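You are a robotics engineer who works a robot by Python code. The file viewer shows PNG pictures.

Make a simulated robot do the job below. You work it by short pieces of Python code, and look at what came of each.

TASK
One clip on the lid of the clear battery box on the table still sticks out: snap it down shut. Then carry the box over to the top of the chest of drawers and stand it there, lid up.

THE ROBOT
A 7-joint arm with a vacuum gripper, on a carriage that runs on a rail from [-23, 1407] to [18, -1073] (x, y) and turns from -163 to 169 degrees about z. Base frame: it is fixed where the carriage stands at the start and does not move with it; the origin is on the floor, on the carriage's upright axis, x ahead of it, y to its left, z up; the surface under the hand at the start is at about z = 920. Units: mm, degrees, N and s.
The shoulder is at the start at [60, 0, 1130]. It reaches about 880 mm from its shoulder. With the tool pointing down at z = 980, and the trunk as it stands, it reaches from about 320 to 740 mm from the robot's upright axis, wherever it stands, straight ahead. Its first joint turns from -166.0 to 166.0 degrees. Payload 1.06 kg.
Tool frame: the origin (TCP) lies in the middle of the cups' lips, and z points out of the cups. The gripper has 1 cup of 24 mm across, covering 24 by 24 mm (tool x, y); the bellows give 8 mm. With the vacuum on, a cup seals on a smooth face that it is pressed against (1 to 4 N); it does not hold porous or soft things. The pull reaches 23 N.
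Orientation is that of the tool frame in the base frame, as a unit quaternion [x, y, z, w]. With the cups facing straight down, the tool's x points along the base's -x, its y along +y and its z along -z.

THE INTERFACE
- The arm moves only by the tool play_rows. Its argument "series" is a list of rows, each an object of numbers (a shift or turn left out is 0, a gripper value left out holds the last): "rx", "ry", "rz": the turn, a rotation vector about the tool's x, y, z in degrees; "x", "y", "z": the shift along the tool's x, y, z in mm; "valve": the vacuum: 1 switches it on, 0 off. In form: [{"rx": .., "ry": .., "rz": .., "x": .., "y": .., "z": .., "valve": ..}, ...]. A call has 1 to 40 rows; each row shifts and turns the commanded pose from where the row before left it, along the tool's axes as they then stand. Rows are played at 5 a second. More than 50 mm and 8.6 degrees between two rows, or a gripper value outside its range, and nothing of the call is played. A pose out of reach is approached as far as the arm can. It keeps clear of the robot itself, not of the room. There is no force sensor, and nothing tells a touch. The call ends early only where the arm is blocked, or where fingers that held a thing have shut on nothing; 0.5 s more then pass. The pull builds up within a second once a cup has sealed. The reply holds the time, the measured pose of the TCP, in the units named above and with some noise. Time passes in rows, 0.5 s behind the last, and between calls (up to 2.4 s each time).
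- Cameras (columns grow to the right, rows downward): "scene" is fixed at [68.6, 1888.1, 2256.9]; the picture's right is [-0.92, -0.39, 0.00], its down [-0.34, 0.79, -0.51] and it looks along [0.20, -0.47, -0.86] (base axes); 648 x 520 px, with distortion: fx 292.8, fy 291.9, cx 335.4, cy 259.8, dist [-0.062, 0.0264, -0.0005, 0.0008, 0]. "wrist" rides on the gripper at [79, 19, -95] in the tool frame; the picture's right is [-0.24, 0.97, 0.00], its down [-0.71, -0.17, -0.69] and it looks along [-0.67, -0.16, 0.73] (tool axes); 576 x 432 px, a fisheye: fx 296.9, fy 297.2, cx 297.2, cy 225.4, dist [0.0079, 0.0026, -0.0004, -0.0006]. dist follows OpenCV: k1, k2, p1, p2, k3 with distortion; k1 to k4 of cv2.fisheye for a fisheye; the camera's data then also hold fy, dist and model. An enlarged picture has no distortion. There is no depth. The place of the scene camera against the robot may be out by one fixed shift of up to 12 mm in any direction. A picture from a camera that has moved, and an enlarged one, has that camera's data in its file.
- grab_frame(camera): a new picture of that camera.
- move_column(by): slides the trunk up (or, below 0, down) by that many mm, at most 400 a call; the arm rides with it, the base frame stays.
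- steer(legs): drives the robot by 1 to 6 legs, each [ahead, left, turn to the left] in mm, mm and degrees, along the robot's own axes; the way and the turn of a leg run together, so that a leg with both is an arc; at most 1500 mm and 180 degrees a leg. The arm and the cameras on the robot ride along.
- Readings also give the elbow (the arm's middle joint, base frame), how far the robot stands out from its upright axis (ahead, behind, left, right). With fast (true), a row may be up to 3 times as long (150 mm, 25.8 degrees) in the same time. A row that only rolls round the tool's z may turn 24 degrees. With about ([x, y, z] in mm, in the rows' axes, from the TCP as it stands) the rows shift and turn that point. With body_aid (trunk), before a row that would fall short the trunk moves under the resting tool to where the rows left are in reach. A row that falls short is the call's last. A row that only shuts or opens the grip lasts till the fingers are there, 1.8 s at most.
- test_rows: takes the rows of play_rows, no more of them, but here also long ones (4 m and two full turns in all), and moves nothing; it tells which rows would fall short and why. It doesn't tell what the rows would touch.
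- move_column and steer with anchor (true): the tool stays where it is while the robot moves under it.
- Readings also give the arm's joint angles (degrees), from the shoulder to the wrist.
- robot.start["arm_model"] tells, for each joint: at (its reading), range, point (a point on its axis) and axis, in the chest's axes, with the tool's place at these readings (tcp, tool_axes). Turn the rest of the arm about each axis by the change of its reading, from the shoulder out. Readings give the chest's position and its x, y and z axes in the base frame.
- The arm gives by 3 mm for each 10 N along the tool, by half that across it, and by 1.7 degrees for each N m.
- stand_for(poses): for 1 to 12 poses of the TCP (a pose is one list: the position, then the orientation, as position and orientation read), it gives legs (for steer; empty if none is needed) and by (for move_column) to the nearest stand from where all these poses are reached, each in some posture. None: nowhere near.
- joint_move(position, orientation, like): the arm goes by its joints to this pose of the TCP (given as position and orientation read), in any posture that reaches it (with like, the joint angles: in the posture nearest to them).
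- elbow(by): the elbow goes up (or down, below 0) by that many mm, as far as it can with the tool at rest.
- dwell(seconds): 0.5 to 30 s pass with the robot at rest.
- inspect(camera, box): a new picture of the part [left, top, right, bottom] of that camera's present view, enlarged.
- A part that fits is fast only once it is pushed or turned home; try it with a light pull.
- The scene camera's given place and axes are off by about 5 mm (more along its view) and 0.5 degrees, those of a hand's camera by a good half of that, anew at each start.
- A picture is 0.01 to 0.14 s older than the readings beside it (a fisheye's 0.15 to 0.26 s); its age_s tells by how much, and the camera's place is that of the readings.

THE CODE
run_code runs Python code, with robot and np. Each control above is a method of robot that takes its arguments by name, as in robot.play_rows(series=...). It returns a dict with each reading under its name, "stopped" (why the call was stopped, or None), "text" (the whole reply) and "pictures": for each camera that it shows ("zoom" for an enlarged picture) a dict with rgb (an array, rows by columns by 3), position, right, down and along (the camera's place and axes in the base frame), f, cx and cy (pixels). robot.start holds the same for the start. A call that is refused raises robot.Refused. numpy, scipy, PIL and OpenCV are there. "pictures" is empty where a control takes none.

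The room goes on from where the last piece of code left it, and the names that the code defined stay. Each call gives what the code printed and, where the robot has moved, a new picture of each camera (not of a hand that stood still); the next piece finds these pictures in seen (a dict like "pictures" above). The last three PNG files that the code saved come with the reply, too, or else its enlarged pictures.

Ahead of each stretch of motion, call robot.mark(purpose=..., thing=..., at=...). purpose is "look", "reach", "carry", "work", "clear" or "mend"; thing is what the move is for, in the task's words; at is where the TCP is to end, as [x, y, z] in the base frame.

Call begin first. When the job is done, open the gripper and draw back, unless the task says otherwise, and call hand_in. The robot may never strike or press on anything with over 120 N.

Request:
begin()

```text
The code runs in /workdir/runs/start0.
t: 0.0
position: [372.7, -263.6, 1231.6]
orientation: [0.0, 1.0, 0.0, 0.0]
joint angles: [43.2, 4.1, 3.3, 96.8, -0.2, 79.1, -39.9]
elbow: [105.8, -42.1, 1460.5]
trunk travel left (down, up): [-537.0, 53.0]
robot x, y, heading: [-0.6, 0.9, -0.1]
stands out: [426.0, 223.0, 1619.0, 1285.0]
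chest position: [-0.2, -0.2, 1129.4]
chest axes: [[1.0, 0.0, 0.0], [0.0, 1.0, 0.0], [0.0, 0.0, 1.0]]
at 0 s; pictures: scene, wrist
```

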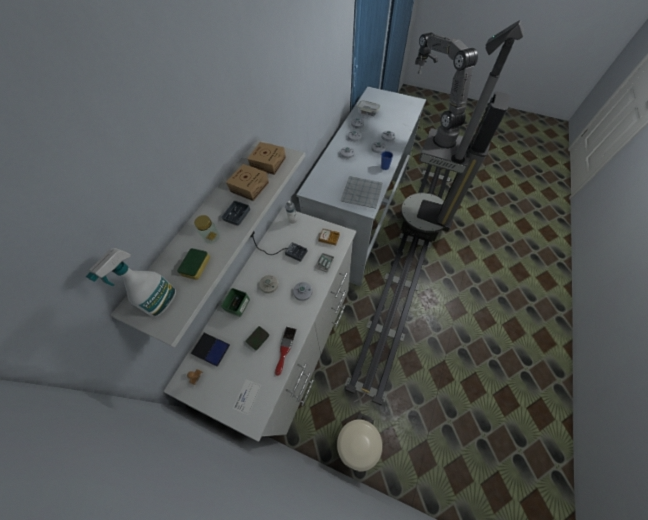

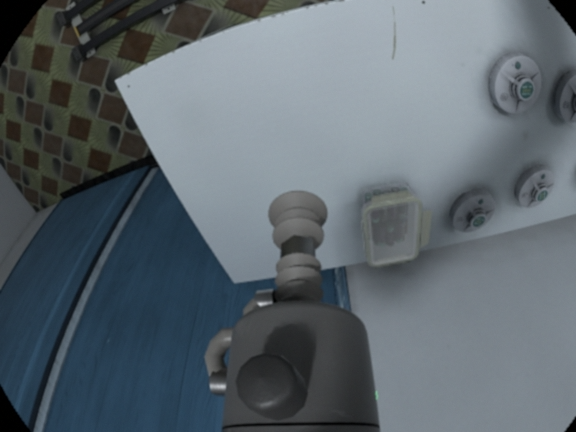

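```python
print(robot.start.keys()); print(robot.start['arm_model'])
for k,p in robot.start['pictures'].items():
    print(k,{a:b for a,b in p.items() if a!='rgb'})
from PIL import Image
z1=robot.inspect(camera='wrist',box=[340,165,450,285])
print(z1['text']); print({a:b for a,b in z1['pictures']['zoom'].items() if a!='rgb'}, z1['pictures']['zoom']['rgb'].shape)
z2=robot.inspect(camera='scene',box=[335,80,415,150])
z3=robot.inspect(camera='scene',box=[160,190,380,450])
```

```text
dict_keys(['stopped', 'text', 't', 'position', 'orientation', 'joint angles', 'elbow', 'trunk travel left (down, up)', 'robot x, y, heading', 'stands out', 'chest position', 'chest axes', 'pictures', 'arm_model'])
{'at': [43.25, 4.09, 3.27, 96.78, -0.24, 79.13, -39.94], 'range': [[-164.0, 164.0], [-84.0, 118.0], [-147.0, 147.0], [2.0, 147.0], [-164.0, 164.0], [-115.0, 115.0], [-172.0, 172.0]], 'point': [[60.0, 0.0, -163.7], [60.0, 0.0, 0.0], [65.2, -4.9, 99.2], [105.5, -39.9, 327.9], [194.5, -114.6, 343.2], [372.5, -263.7, 298.7], [372.5, -263.7, 228.7]], 'axis': [[0.0, 0.0, -1.0], [0.6852, 0.7284, 0.0], [0.052, -0.0489, 0.9975], [0.6426, 0.7662, 0.0041], [0.7529, -0.6305, -0.1885], [0.642, 0.7667, 0.0], [0.0, 0.0, -1.0]], 'slides': [False, False, False, False, False, False, False], 'tcp': [372.5, -263.7, 100.7], 'tool_axes': [[-1.0, 0.0, 0.0], [0.0, 1.0, 0.0], [0.0, 0.0, -1.0]]}
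scene {'position': array([  68.6, 1888.1, 2256.9]), 'right': array([-0.9188, -0.3947,  0.    ]), 'down': array([-0.339 ,  0.7892, -0.5121]), 'along': array([ 0.2021, -0.4705, -0.8589]), 'f': 292.8, 'cx': 335.4, 'cy': 259.8, 'fy': 291.9, 'dist': array([-0.062 ,  0.0264, -0.0005,  0.0008,  0.    ]), 'model': 'radial', 'age_s': 0.09}
wrist {'position': array([ 294.5, -242.6, 1324.4]), 'right': array([0.2355, 0.9719, 0.0011]), 'down': array([ 0.7083, -0.1724,  0.6845]), 'along': array([ 0.6655, -0.1603, -0.729 ]), 'f': 296.9, 'cx': 297.2, 'cy': 225.4, 'fy': 297.2, 'dist': array([ 0.0079,  0.0026, -0.0004, -0.0006]), 'model': 'fisheye', 'age_s': 0.2}
4.32 times; it has an f, cx and cy of its own
{'position': array([ 294.5, -242.6, 1324.4]), 'right': array([0.2355, 0.9719, 0.0011]), 'down': array([ 0.7083, -0.1724,  0.6845]), 'along': array([ 0.6655, -0.1603, -0.729 ]), 'f': 1282.9, 'cx': -172.7, 'cy': 289.8, 'age_s': 0.2} (576, 576, 3)
at 0 s; pictures: 002_zoom.png, 003_zoom.png, 004_zoom.png
```

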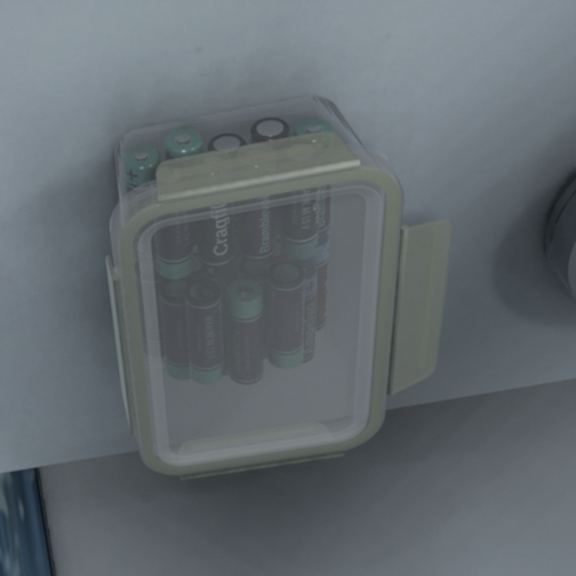

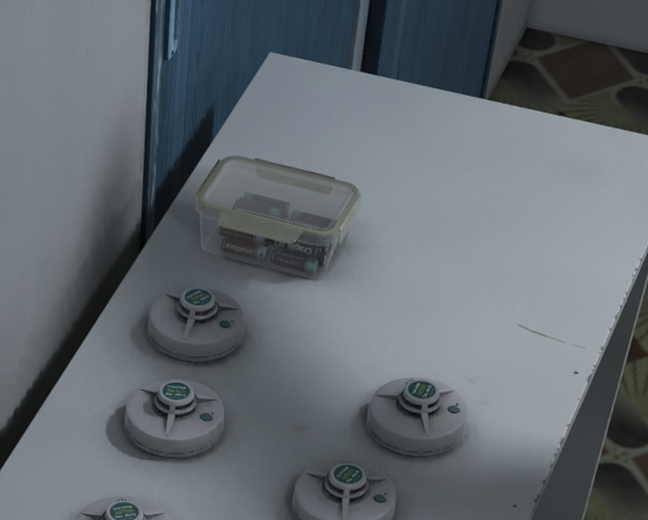

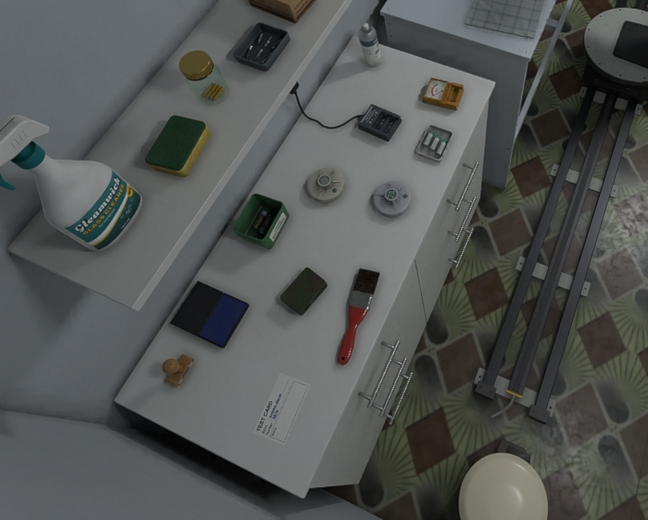

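```python
W0=z1['pictures']['zoom']; S0=z2['pictures']['zoom']; C0=z3['pictures']['zoom']
z4=robot.inspect(camera='scene',box=[354,94,386,120]); S1=z4['pictures']['zoom']
print(z4['text'])
for P in (S0,C0,S1): print({a:b for a,b in P.items() if a!='rgb'},P['rgb'].shape)
import cv2
def ray(P,u,v):
    if P.get('model')=='fisheye':
        K=np.array([[P['f'],0,P['cx']],[0,P['fy'],P['cy']],[0,0,1]])
        x,y=cv2.fisheye.undistortPoints(np.array([[[u,v]]],float),K,np.array(P['dist']))[0,0]
    elif P.get('model')=='radial':
        K=np.array([[P['f'],0,P['cx']],[0,P['fy'],P['cy']],[0,0,1]])
        x,y=cv2.undistortPoints(np.array([[[u,v]]],float),K,np.array(P['dist']))[0,0]
    else:
        x=(u-P['cx'])/P['f']; y=(v-P['cy'])/P.get('fy',P['f'])
    d=x*np.array(P['right'])+y*np.array(P['down'])+np.array(P['along'])
    return np.array(P['position'],float),d/np.linalg.norm(d)
def onz(P,u,v,z):
    o,d=ray(P,u,v); return o+d*(z-o[2])/d[2]
def tri(*obs):
    A=np.zeros((3,3));b=np.zeros(3);R=[]
    for P,u,v in obs:
        o,d=ray(P,u,v);M=np.eye(3)-np.outer(d,d);A+=M;b+=M@o;R.append((o,M))
    X=np.linalg.solve(A,b)
    return X,[float(np.linalg.norm(M@(X-o))) for o,M in R]
def proj(P,X):
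    X=np.atleast_2d(np.array(X,float))-P['position']
    c=np.stack([X@P['right'],X@P['down'],X@P['along']],1)
    if P.get('model')=='fisheye':
        K=np.array([[P['f'],0,P['cx']],[0,P['fy'],P['cy']],[0,0,1]])
        return cv2.fisheye.projectPoints(c[None],np.zeros(3),np.zeros(3),K,np.array(P['dist']))[0][0]
    if P.get('model')=='radial':
        K=np.array([[P['f'],0,P['cx']],[0,P['fy'],P['cy']],[0,0,1]])
        return cv2.projectPoints(c,np.zeros(3),np.zeros(3),K,np.array(P['dist']))[0][:,0]
    return np.stack([P['cx']+P['f']*c[:,0]/c[:,2],P['cy']+P['f']*c[:,1]/c[:,2]],1)
def show(P,name,s=2,gain=1.5,crop=None):
    im=P['rgb']
    if crop: im=im[crop[1]:crop[3],crop[0]:crop[2]]
    im=np.clip(im.astype(float)*gain,0,255).astype(np.uint8)
    Image.fromarray(cv2.resize(im,None,fx=s,fy=s,interpolation=cv2.INTER_CUBIC)).save(name)
np.set_printoptions(precision=1,suppress=True)
show(W0,'w0.png');show(S1,'s1.png')
```

```text
14.75 times; it has an f, cx and cy of its own
{'position': array([  68.6, 1888.1, 2256.9]), 'right': array([-0.9188, -0.3947,  0.    ]), 'down': array([-0.339 ,  0.7892, -0.5121]), 'along': array([ 0.2021, -0.4705, -0.8589]), 'f': 2072.3, 'cx': 37.9, 'cy': 1305.3, 'age_s': 0.09} (520, 648, 3)
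{'position': array([  68.6, 1888.1, 2256.9]), 'right': array([-0.9188, -0.3947,  0.    ]), 'down': array([-0.339 ,  0.7892, -0.5121]), 'along': array([ 0.2021, -0.4705, -0.8589]), 'f': 564.6, 'cx': 455.4, 'cy': 137.9, 'age_s': 0.09} (520, 648, 3)
{'position': array([  68.6, 1888.1, 2256.9]), 'right': array([-0.9188, -0.3947,  0.    ]), 'down': array([-0.339 ,  0.7892, -0.5121]), 'along': array([ 0.2021, -0.4705, -0.8589]), 'f': 4318.7, 'cx': -194.5, 'cy': 2556.0, 'age_s': 0.09} (520, 648, 3)
at 0 s; pictures: w0.png, s1.png
```

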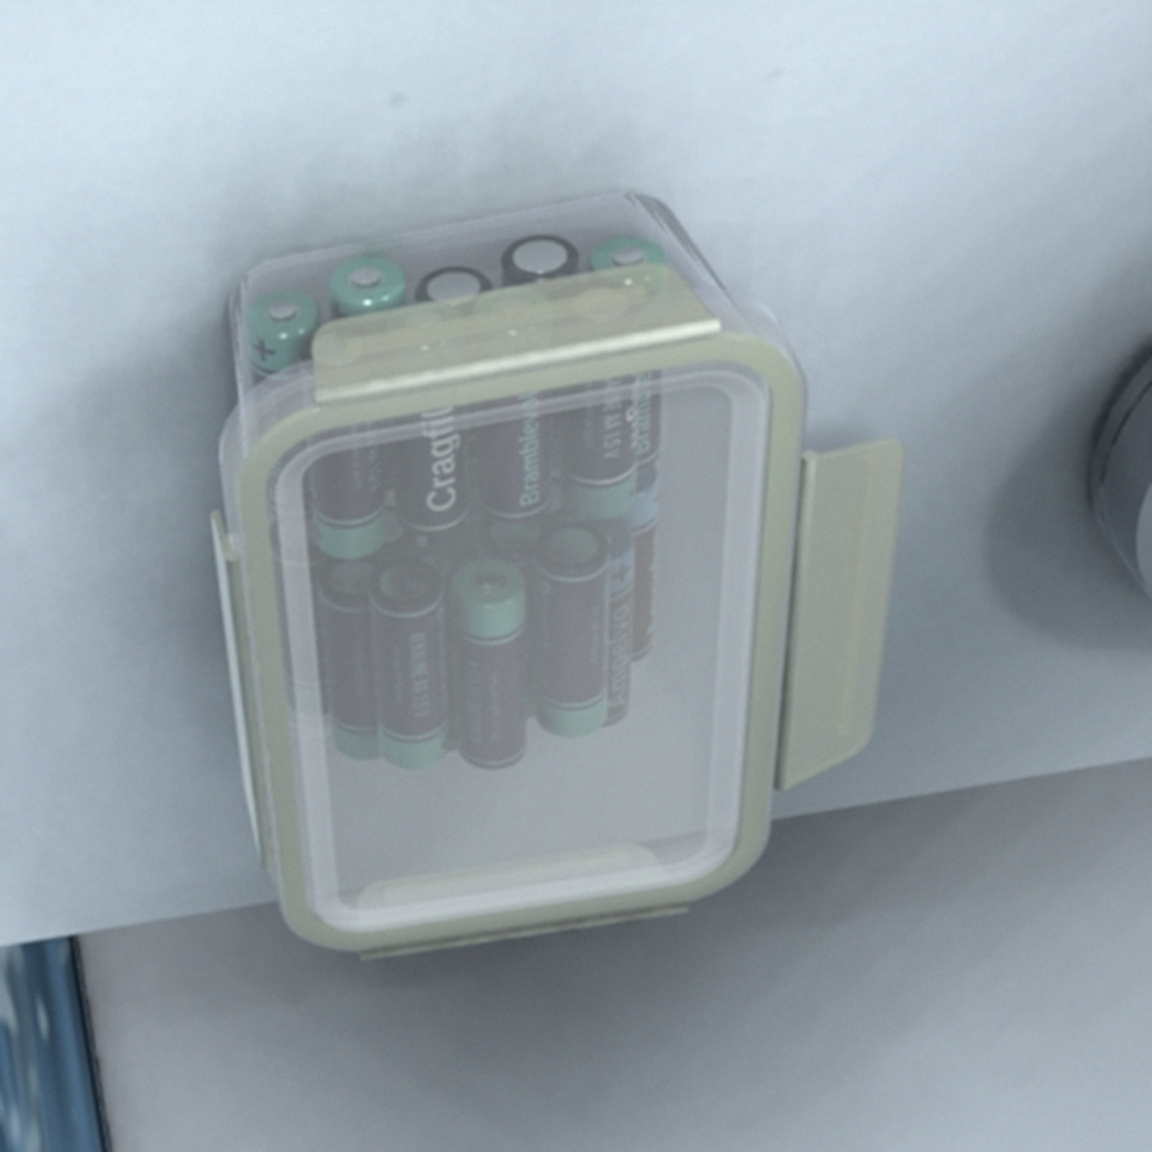

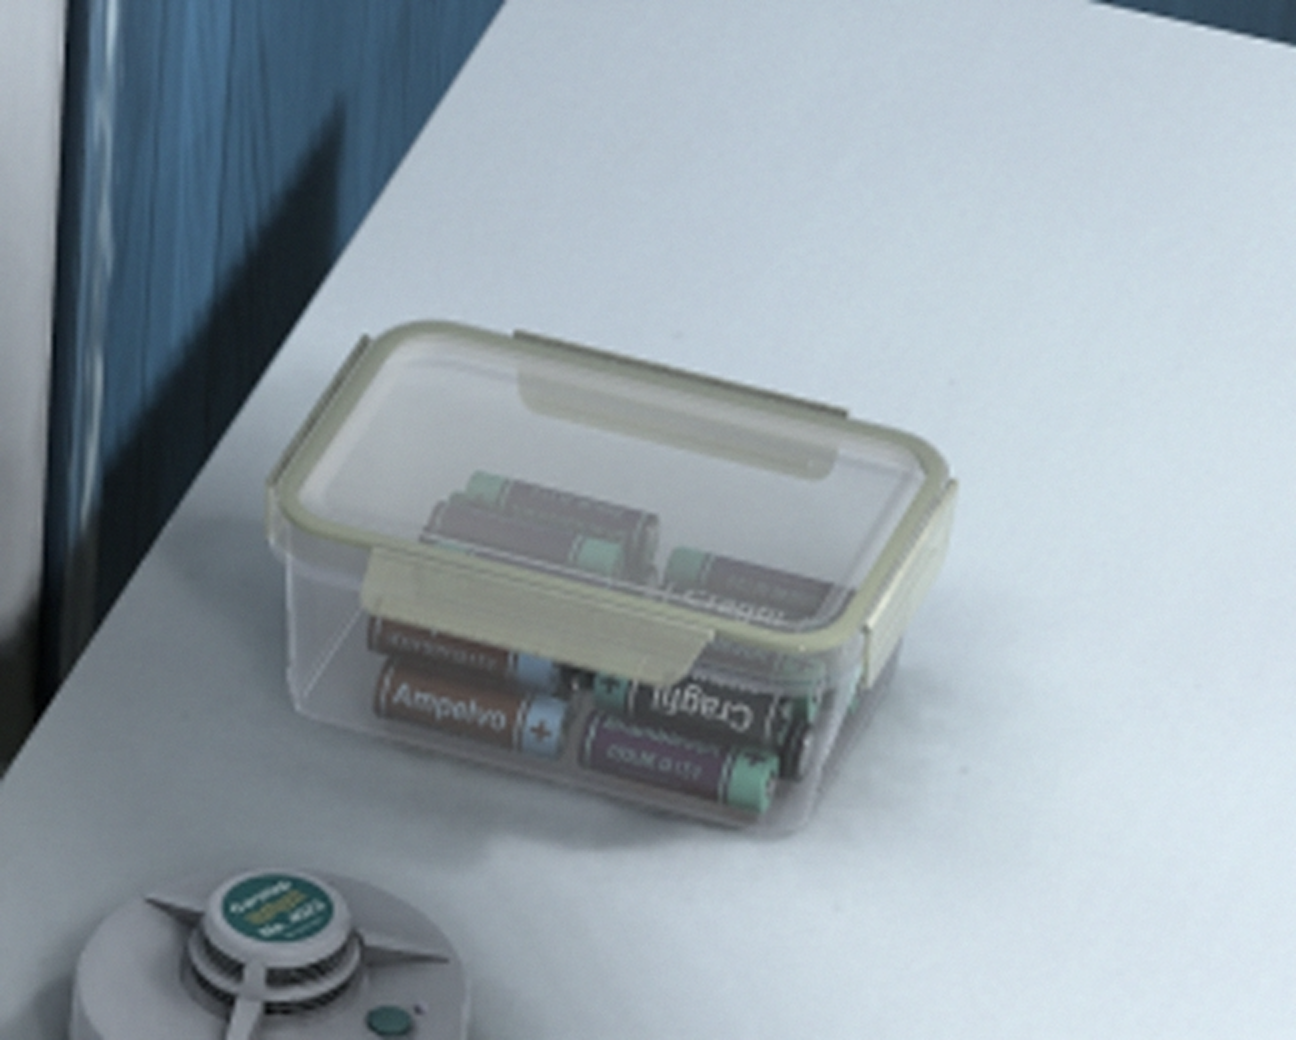

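```python
pairs={'hinge_near':((808,455),(714,632)),'hinge_far':((782,788),(373,547)),'tip_near':((902,438),(688,688)),'tip_far':((870,750),(358,612)),
'nclip+y':((720,325),(868,630)),'nclip-y':((318,400),(955,482)),'fclip+y':((688,910),(270,487)),'fclip-y':((361,958),(367,336)),'mclip_n':((213,513),(848,410)),'mclip_f':((258,855),(516,331))}
for k,(w,s) in pairs.items():
    X,e=tri((W0,w[0]/2,w[1]/2),(S1,s[0]/2,s[1]/2)); print(k,X,np.round(e,1), onz(W0,w[0]/2,w[1]/2,985))
Wf=robot.start['pictures']['wrist']; Sf=robot.start['pictures']['scene']
print('table far corner',tri((Wf,234,283),(S0,270,53)))
print('table near corner',tri((Wf,115,80),(Sf,426,99.5)))
print('det1',tri((Wf,479,220),(S0,198,297)))
print('det2',tri((Wf,541,195),(S0,176,391)))
print('det3',tri((Wf,526,90),(S0,422,389)))
print('spots',tri((W0,397/2,98/2),(S1,951/2,382/2)),tri((W0,775/2,73/2),(S1,964/2,770/2)),tri((W0,397/2,98/2),(S1,964/2,770/2)))
print('scratch',tri((Wf,393,59),(S0,519,325)))
print('dot',tri((Wf,423.5,2.5),(S0,576,372)))
```

```text
hinge_near [ 628.9 -113.6  979.7] [0.7 0.7] [ 622.9 -115.6  985. ]
hinge_far [ 719.3 -113.1  979.8] [1. 1.] [ 711.4 -115.1  985. ]
tip_near [630.1 -96.4 976.1] [0.8 0.8] [ 622.7 -100.1  985. ]
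tip_far [716.5 -94.8 974.8] [0.1 0.1] [704.  -99.2 985. ]
nclip+y [ 594.4 -130.   979.9] [0.1 0.1] [ 589.8 -131.6  985. ]
nclip-y [ 594.3 -197.   980.7] [0.2 0.2] [ 590.3 -197.6  985. ]
fclip+y [ 753.9 -129.9  978.9] [0. 0.] [ 745.8 -131.9  985. ]
fclip-y [ 753.2 -197.9  980.5] [0.8 0.8] [ 745.8 -198.3  985. ]
mclip_n [ 626.7 -217.4  976.3] [4.9 4.9] [ 612.  -217.3  985. ]
mclip_f [ 718.6 -216.7  978.3] [2.1 2.1] [ 707.3 -216.8  985. ]
table far corner (array([ 806.4, -518.8,  922.9]), [0.4061164547740023, 0.40611645477391983])
table near corner (array([ 308.1, -520.1,  928.4]), [2.2099423510812146, 2.2099423510811502])
det1 (array([694.6,  12.6, 963. ]), [2.161686860947336, 2.16168686094735])
det2 (array([662.1, 158.6, 960.4]), [1.3354230536375982, 1.3354230536378269])
det3 (array([440.9,  62.3, 963.5]), [0.6562952308577715, 0.6562952308577057])
spots (array([ 568.7, -184. ,  992. ]), [34.06804345299708, 34.06804345299721]) (array([ 561.3, -116.4,  958.8]), [0.6232687470192613, 0.6232687470190668]) (array([ 575.2, -171. ,  923.9]), [0.012094287662380531, 0.012094287662265503])
scratch (array([ 392.8, -134.8,  923.8]), [1.7018050537147618, 1.701805053714784])
dot (array([317.5, -82.6, 923.4]), [2.249448308615227, 2.2494483086152717])
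at 0 s; pictures: none, as the robot has not moved
```

```python
G=robot.inspect(camera='scene',box=[400,25,470,85])['pictures']['zoom']
C1=robot.inspect(camera='scene',box=[235,350,345,450])['pictures']['zoom']
C2=robot.inspect(camera='scene',box=[270,180,390,300])['pictures']['zoom']
show(G,'g.png',2,2);show(C1,'c1.png',2,1.7);show(C2,'c2.png',2,1.7)
for z in (700,750,800,850,900):
    print(z,[onz(C0,u,v,z)[:2] for u,v in [(114,401),(305,497),(494,82),(355,35)]])
print(onz(C0,358,484,0))
```

```text
700 [array([ 919.3, 2080.9]), array([ 372.5, 2067.6]), array([401.6, 779.2]), array([937.5, 781.5])]
750 [array([ 892. , 2074.7]), array([ 362.8, 2061.9]), array([390.9, 814.8]), array([909.6, 817. ])]
800 [array([ 864.7, 2068.5]), array([ 353. , 2056.1]), array([380.2, 850.5]), array([881.7, 852.6])]
850 [array([ 837.3, 2062.3]), array([ 343.2, 2050.3]), array([369.5, 886.1]), array([853.8, 888.1])]
900 [array([ 810. , 2056.1]), array([ 333.5, 2044.6]), array([358.8, 921.7]), array([825.9, 923.6])]
[ 362.6 2044.7    0. ]
at 0 s; pictures: g.png, c1.png, c2.png
```

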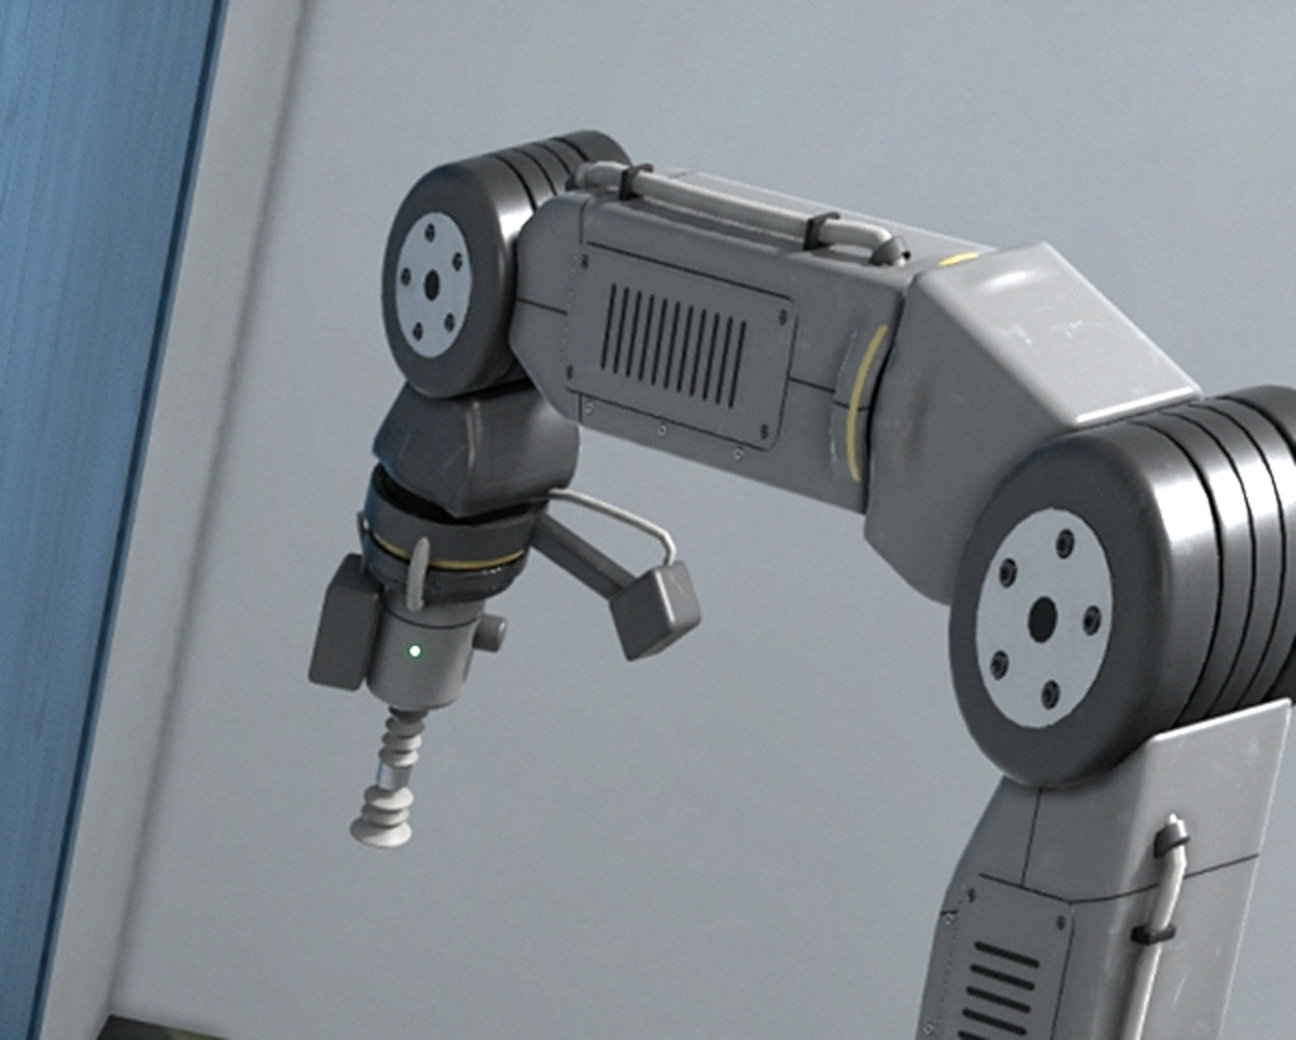

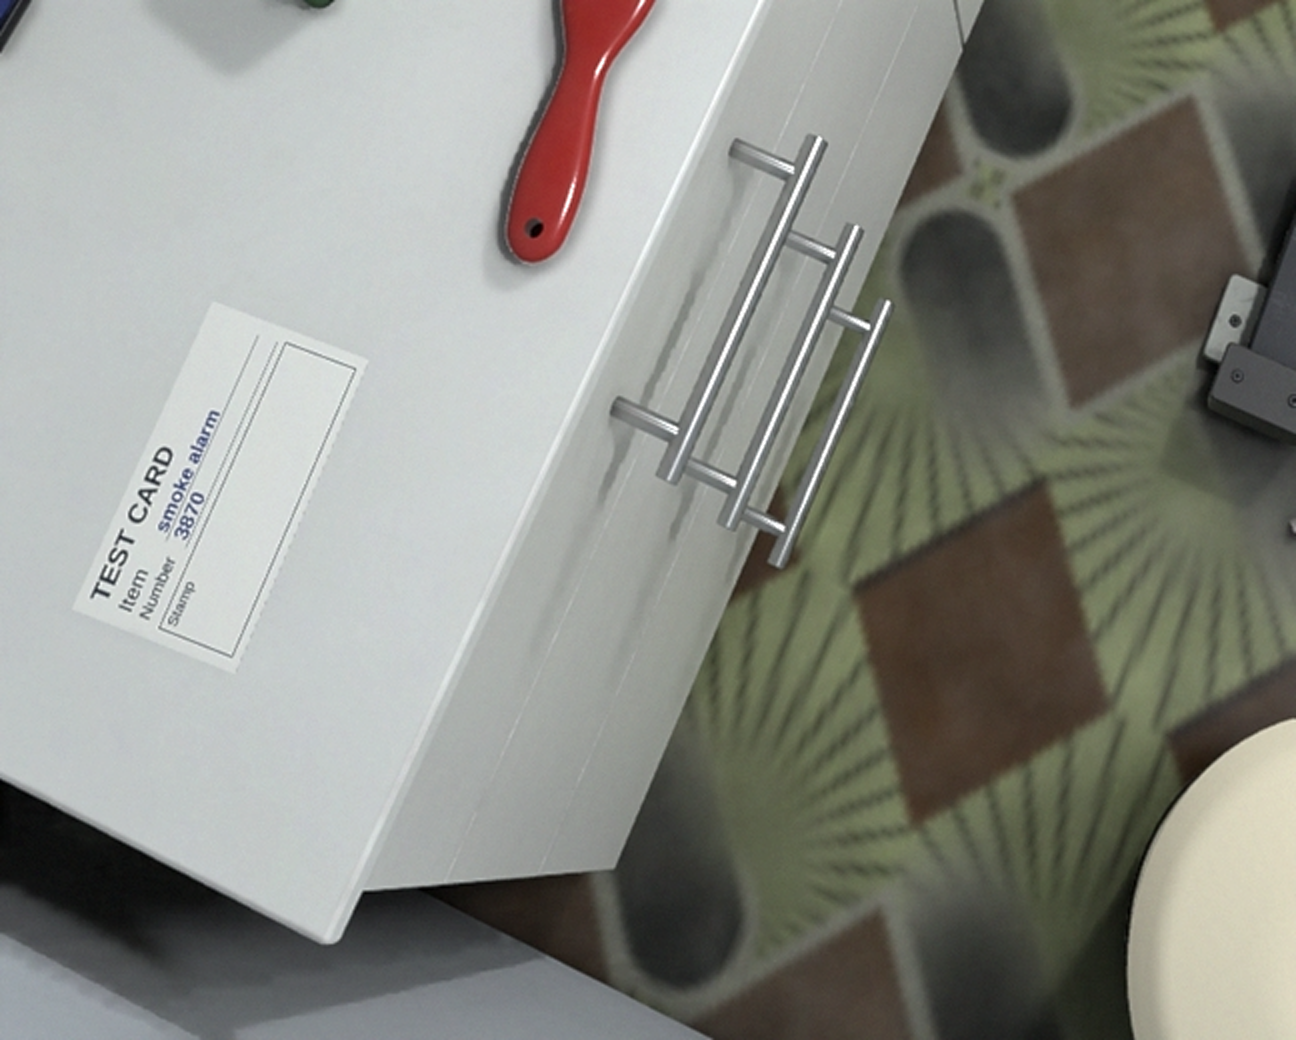

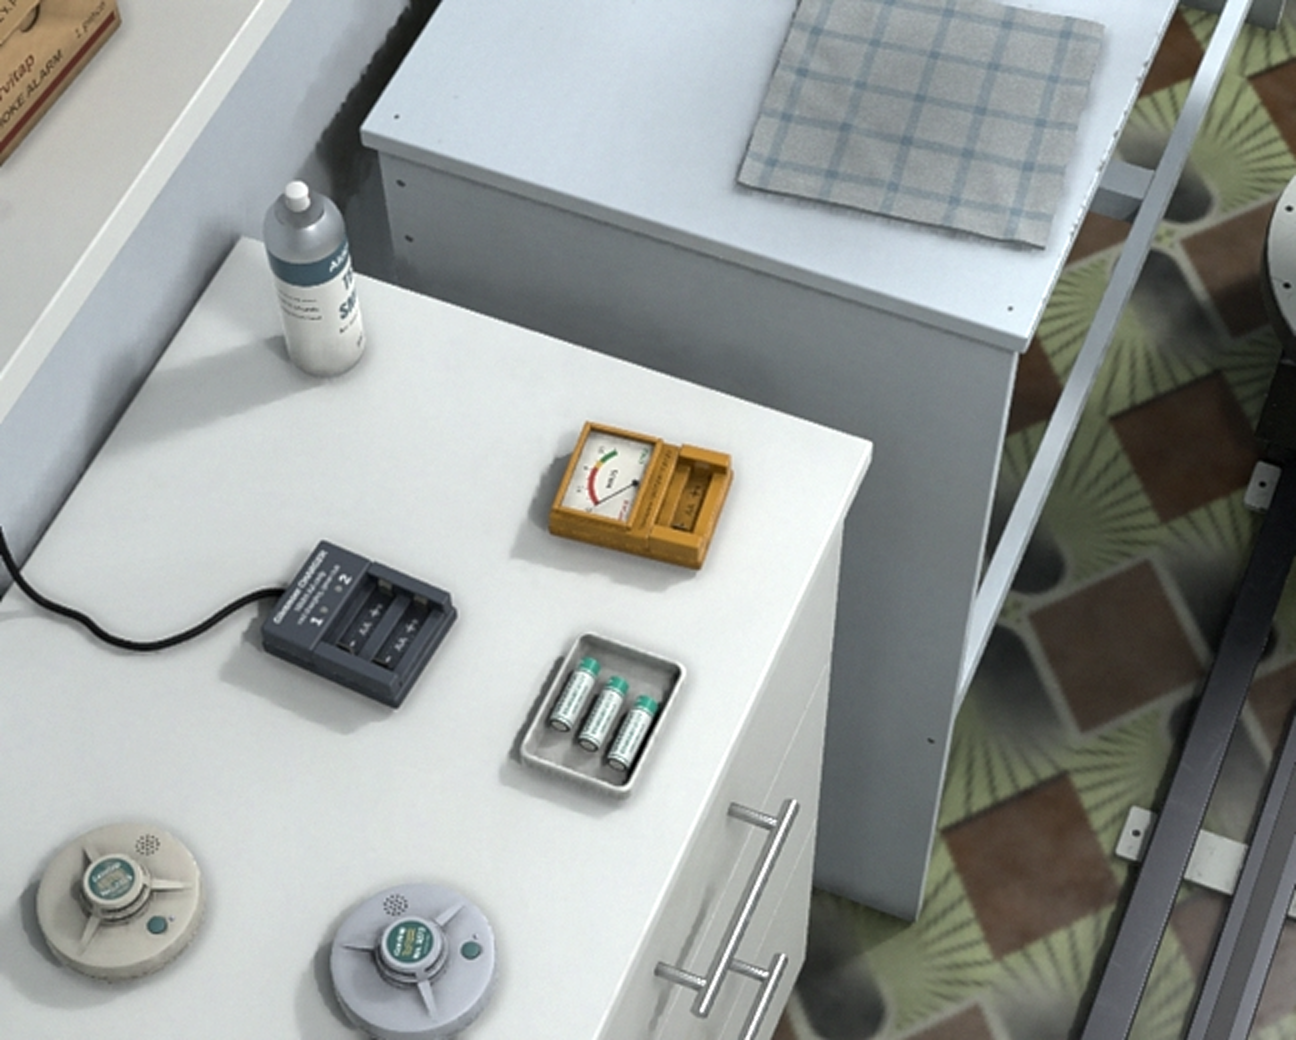

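```python
from scipy.spatial.transform import Rotation as Rot, Slerp
Rdown=Rot.from_quat([0,1,0,0])
cmd={'p':np.array([372.5,-263.7,1231.2]),'R':Rdown}
def rows_for(poses,start=None):
    p,R=(cmd['p'],cmd['R']) if start is None else start
    rows=[]
    for q,Q in poses:
        d=R.inv().apply(np.array(q,float)-p); r=(R.inv()*Q).as_rotvec(degrees=True)
        rows.append(dict(x=float(d[0]),y=float(d[1]),z=float(d[2]),rx=float(r[0]),ry=float(r[1]),rz=float(r[2])))
        p,R=np.array(q,float),Q
    return rows
def line(q,Q,n,start=None):
    p,R=(cmd['p'],cmd['R']) if start is None else start
    sl=Slerp([0,1],Rot.concatenate([R,Q])); out=[]
    for i in range(1,n+1):
        t=i/n; s=t*t*(3-2*t); out.append((p+(np.array(q,float)-p)*s,sl(s)))
    return out
def play(poses,valve=None,**kw):
    rows=rows_for(poses)
    for i,v in (valve or {}).items(): rows[i]['valve']=v
    r=robot.play_rows(series=rows,**kw)
    cmd['p'],cmd['R']=np.array(poses[-1][0],float),poses[-1][1]
    print(r['text']); print('cmd',cmd['p'],'stopped',r['stopped'])
    return r
al=15
Rt=Rot.from_euler('x',-al,degrees=True)*Rdown
print(np.round(Rt.as_matrix(),3).tolist())
def tcp_for_edge(e): return np.array(e,float)+12*Rt.apply([0,1,0])
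hover=tcp_for_edge([674,-105,1008]); print(hover)
print(robot.test_rows(series=rows_for(line(hover,Rt,15)+[(hover+[0,-10,-48],Rt),(np.array([674,-164,1000]),Rdown),(np.array([674,-164,972]),Rdown)]))['text'])
```

```text
[[-1.0, 0.0, 0.0], [0.0, 0.966, -0.259], [-0.0, -0.259, -0.966]]
[ 674.   -93.4 1004.9]
every row is in reach
at 0 s; pictures: scene, wrist
```

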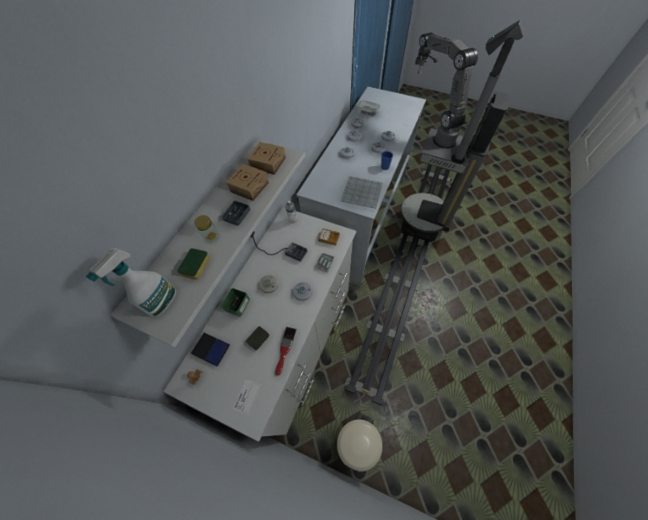

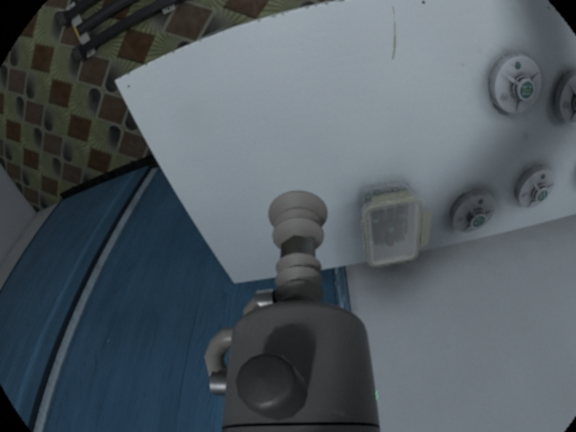

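```python
def bez(ctrl,Q,n,start=None):
    from math import comb
    p,R=(cmd['p'],cmd['R']) if start is None else start
    C=[p]+[np.array(c,float) for c in ctrl]; m=len(C)-1
    sl=Slerp([0,1],Rot.concatenate([R,Q])); out=[]
    for i in range(1,n+1):
        t=i/n; s=t*t*(3-2*t)
        out.append((sum(comb(m,k)*s**k*(1-s)**(m-k)*C[k] for k in range(m+1)),sl(s)))
    return out
robot.mark(purpose='reach',thing='clip on the lid of the clear battery box',at=[float(v) for v in hover])
r=play(bez([hover+[-40,-10,110],hover],Rt,16))
F1=robot.grab_frame(camera='wrist')['pictures']['wrist']
W1=robot.inspect(camera='wrist',box=[130,10,410,290])['pictures']['zoom']
S2=robot.inspect(camera='scene',box=[354,90,386,116])['pictures']['zoom']
show(W1,'w1.png',2,1.6);show(S2,'s2.png',2,1.6)
```

```text
t: 3.5
position: [674.4, -94.6, 1003.4]
orientation: [0.001, 0.991, -0.131, 0.0]
joint angles: [7.2, 52.0, 5.8, 62.6, -21.4, 66.1, 5.4]
elbow: [344.0, -31.7, 1303.8]
joints allow a turn about the tool's z of: [190.0, -190.0]
trunk travel left (down, up): [-537.0, 53.0]
robot x, y, heading: [-0.6, 0.9, -0.1]
stands out: [717.0, 223.0, 1619.0, 1285.0]
chest position: [-0.1, -0.2, 1129.4]
chest axes: [[1.0, 0.0, -0.0001], [0.0, 1.0, 0.0], [0.0001, 0.0, 1.0]]
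cmd [ 674.   -93.4 1004.9] stopped None
at 4 s; pictures: scene, wrist, w1.png, s2.png
```

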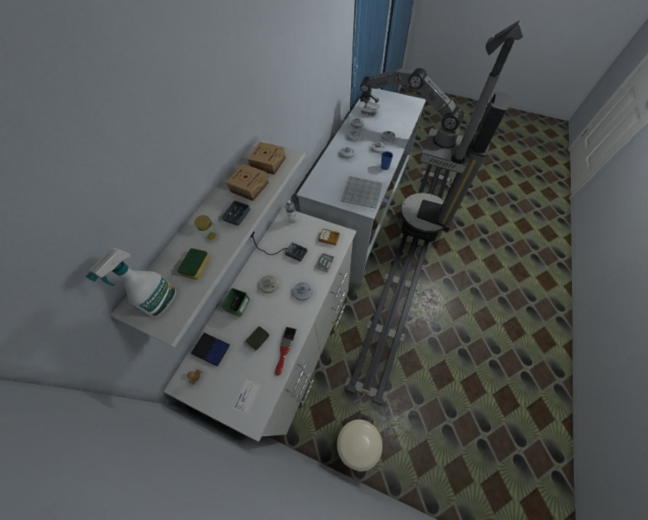

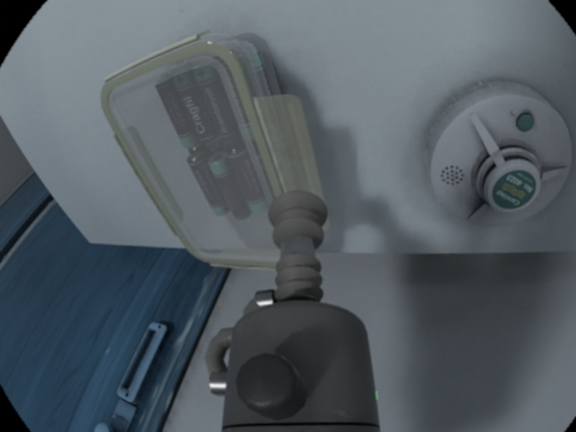

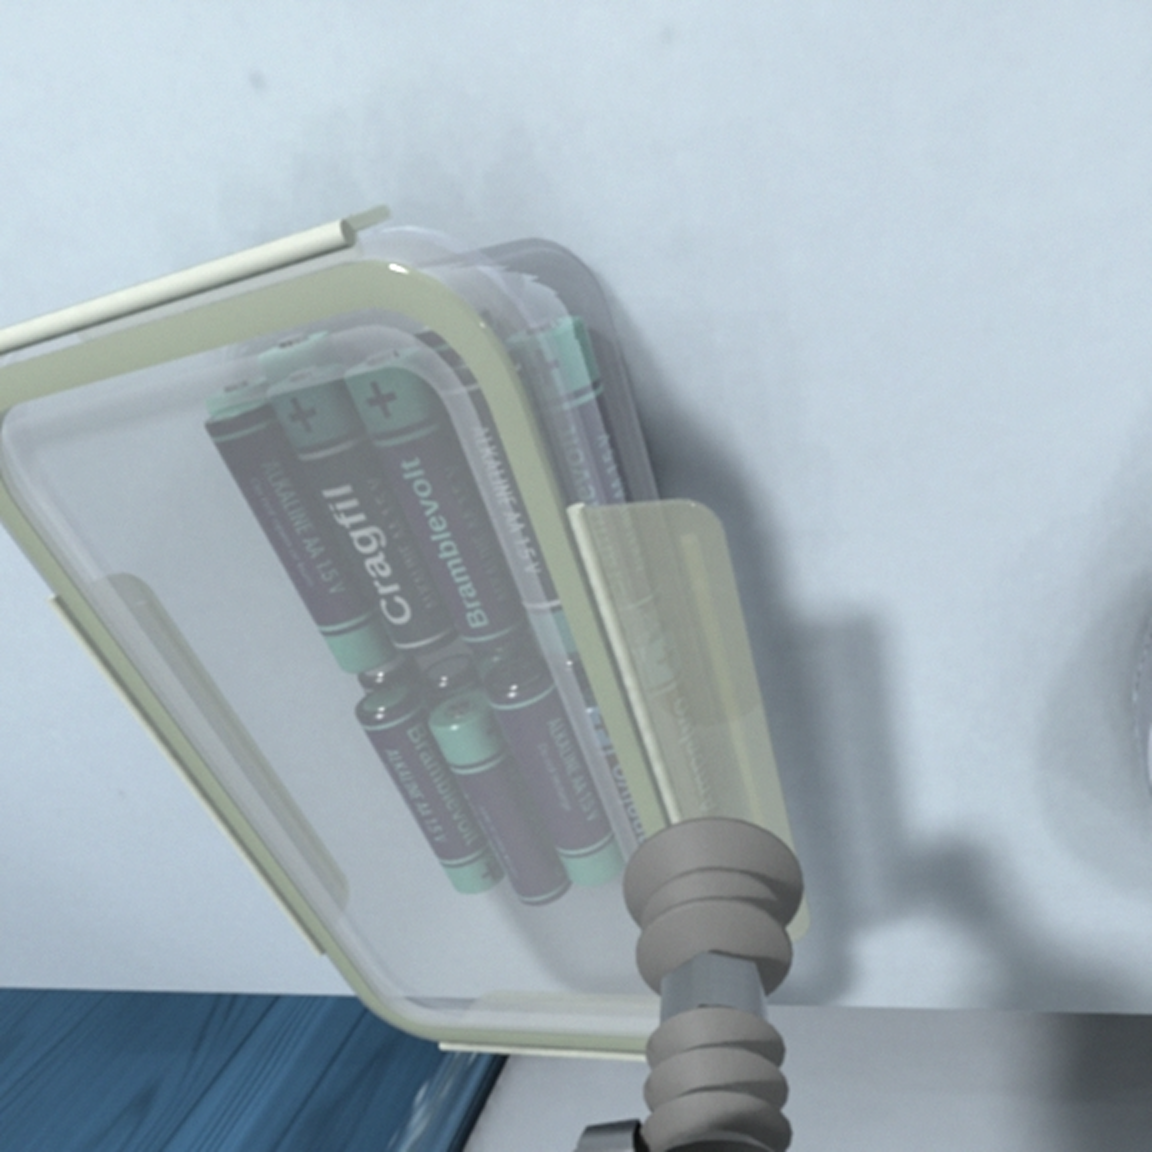

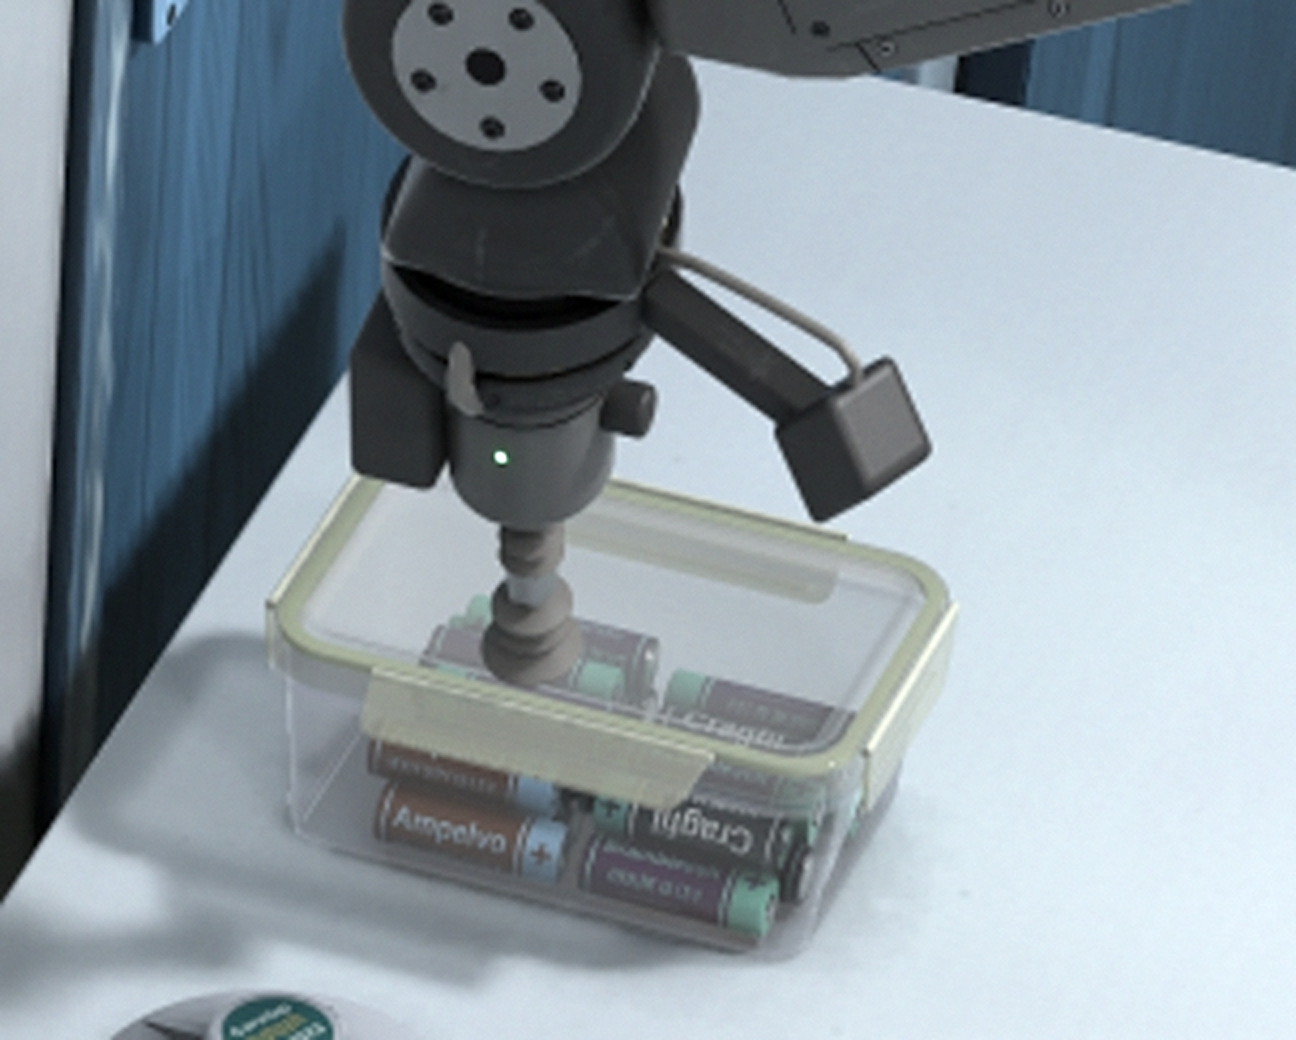

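```python
from scipy.optimize import least_squares
def Rc(P): return np.stack([P['right'],P['down'],P['along']],1)
def corr(P,d):
    Q=dict(P); R=Rc(P); Q['position']=np.array(P['position'])+R@d[:3]
    R=R@Rot.from_rotvec(d[3:],degrees=True).as_matrix(); Q['right'],Q['down'],Q['along']=R.T; return Q
obs={'hn':[(W0,808,455),(W1,577,508),(S1,714,632)],
'hf':[(W0,782,787),(S1,373,547)],
'tipn':[(W0,903,436),(W1,718,498),(S1,686,690)],
'n+':[(W0,719,326),(W1,347,233),(S1,868,630)],
'n-':[(W0,318,399),(S1,953,482)],
'f+':[(W0,688,910),(S1,270,487)],
'f-':[(W0,361,958),(W1,441,1046),(S1,367,337)],
'mn':[(W0,216,513),(W1,55,597),(S1,848,412)],
'mf':[(W1,323,952),(S1,516,333)],
'sp1':[(W0,397,98),(W1,257,80),(S1,964,770)],
'sp2':[(W0,775,73),(W1,666,35)],
'tfc':[(Wf,468,566),(S0,540,106),(F1,180,486)],
'det1':[(Wf,958,440),(S0,396,594),(F1,1028,380)],
'scr':[(Wf,786,118),(S0,1038,650)],'dot':[(Wf,847,5),(S0,1152,744)]}
known=[(W1,713,887,r['position']),(S2,533,655,r['position']),(G,381,831,robot.start['position'])]
def bundle(obs,known):
    names=list(obs)
    isS=lambda P: P['position'][2]>2200
    X0=np.concatenate([tri(*[(P,u/2,v/2) for P,u,v in obs[n]])[0] for n in names])
    def res(x):
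        dw,ds=x[:6],x[6:12]; out=[dw[:3]/3,dw[3:]/0.3,ds[:3]/9,ds[3:]/0.5]
        def e(P,u,v,X):
            Q=corr(P,ds if isS(P) else dw); dist=np.linalg.norm(np.array(X)-Q['position'])
            sig=np.hypot(0.8,P['f']*(0.8 if isS(P) else 0.5)/dist)
            return (proj(Q,X)[0]-[u/2-.25,v/2-.25])/sig
        for i,n in enumerate(names):
            for P,u,v in obs[n]: out.append(e(P,u,v,x[12+3*i:15+3*i]))
        for P,u,v,X in known: out.append(e(P,u,v,X))
        return np.concatenate(out)
    s=least_squares(res,np.concatenate([np.zeros(12),X0]),loss='soft_l1')
    print('cost',s.cost,np.round(s.x[:12],2).tolist())
    pts={n:s.x[12+3*i:15+3*i] for i,n in enumerate(names)}
    for n in names: print(n,pts[n])
    print(s.fun)
    return s.x[:6],s.x[6:12],pts
dw,ds,pts=bundle(obs,known)
print(proj(W1,r['position'])*2)
```

```text
cost 26.722282245436745 [-3.08, 0.51, -2.98, 0.19, 0.35, 0.04, -1.65, 3.7, 3.69, 0.02, 0.02, -0.03]
hn [ 630.  -110.8  976.3]
hf [ 720.5 -110.4  976.9]
tipn [633.1 -92.6 971.7]
n+ [ 595.8 -127.8  976.4]
n- [ 596.1 -195.8  976.4]
f+ [ 755.4 -127.4  976.4]
f- [ 754.7 -196.2  977. ]
mn [ 630.9 -216.2  973.7]
mf [ 720.  -212.6  976.6]
sp1 [ 576.  -169.4  920. ]
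sp2 [ 586.9 -101.7  920.3]
tfc [ 808.7 -519.6  918.9]
det1 [695.9  15.3 960.6]
scr [ 392.4 -133.1  919.6]
dot [316.2 -80.2 920. ]
[-1.   0.2 -1.   0.6  1.2  0.1 -0.2  0.4  0.4  0.   0.  -0.1  0.3 -0.
 -0.5  0.3  0.1  0.8 -0.   0.4  0.3  0.4  0.5 -1.1 -0.9  0.1 -3.  -0.3
  0.  -0.3 -0.   0.  -0.3 -0.3 -0.   0.2  0.1  0.2  0.1 -1.1 -0.6 -1.6
 -0.1 -0.7  0.1  0.5 -0.  -0.3 -0.1 12.6 -0.2 -0.3  0.1  2.  -0.3  0.3
  0.   0.6 -0.1  0.2  0.2 -0.   0.5 -0.1 -0.3  0.4  0.3 -0.3  0.3  0.3
  0.2 -0.7  0.7 -1.2 -0.8  1.5  0.8  0.9  0.2  0.3  0.   0.1  0.1  0.
  0.   0.2  0.2  0.1  0.4 -0.6  0.4 -2.8 -0.6 -0. ]
[[697.5 883.9]]
at 4 s; pictures: none, as the robot has not moved
```

```python
off=np.array(r['position'])-cmd['p']; print('offset',off)
hy,hz=-110.6,976.5
def edge(th,rr):
    t=np.radians(th); return np.array([675,hy+rr*np.cos(t)+np.sin(t),hz-rr*np.sin(t)+np.cos(t)])
E=[[674.5,-105,1003],[674.7,-102.5,994],[675,-100.5,984],[675,-99.7,978]]+[edge(t,rr) for t,rr in [(20,11),(35,11.5),(48,12),(58,12.7),(66,13.4),(73,14.1),(79,14.8),(85,15.5),(90,16)]]+[edge(90,16.3)+[0,-1.0,0]]
poses=[(tcp_for_edge(e)-off*0.7,Rt) for e in E]
robot.mark(purpose='work',thing='clip on the lid of the clear battery box',at=[float(v) for v in poses[-1][0]])
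r2=play(poses)
W2=robot.inspect(camera='wrist',box=[130,10,410,290])['pictures']['zoom']
S3=robot.inspect(camera='scene',box=[354,94,386,120])['pictures']['zoom']
show(W2,'w2.png',2,1.6);show(S3,'s3.png',2,1.6)
```

```text
offset [ 0.4 -1.2 -1.5]
t: 6.5
position: [674.5, -99.3, 957.9]
orientation: [0.001, 0.992, -0.13, 0.0]
joint angles: [7.1, 55.8, 5.1, 63.4, -21.8, 61.5, 6.5]
elbow: [351.6, -33.0, 1284.2]
joints allow a turn about the tool's z of: [190.0, -190.0]
trunk travel left (down, up): [-537.0, 53.0]
robot x, y, heading: [-0.6, 0.9, -0.1]
stands out: [720.0, 223.0, 1619.0, 1285.0]
chest position: [-0.2, -0.2, 1129.4]
chest axes: [[1.0, 0.0, 0.0], [0.0, 1.0, 0.0], [0.0, 0.0, 1.0]]
cmd [674.7 -98.2 958.1] stopped None
at 7 s; pictures: scene, wrist, w2.png, s3.png
```

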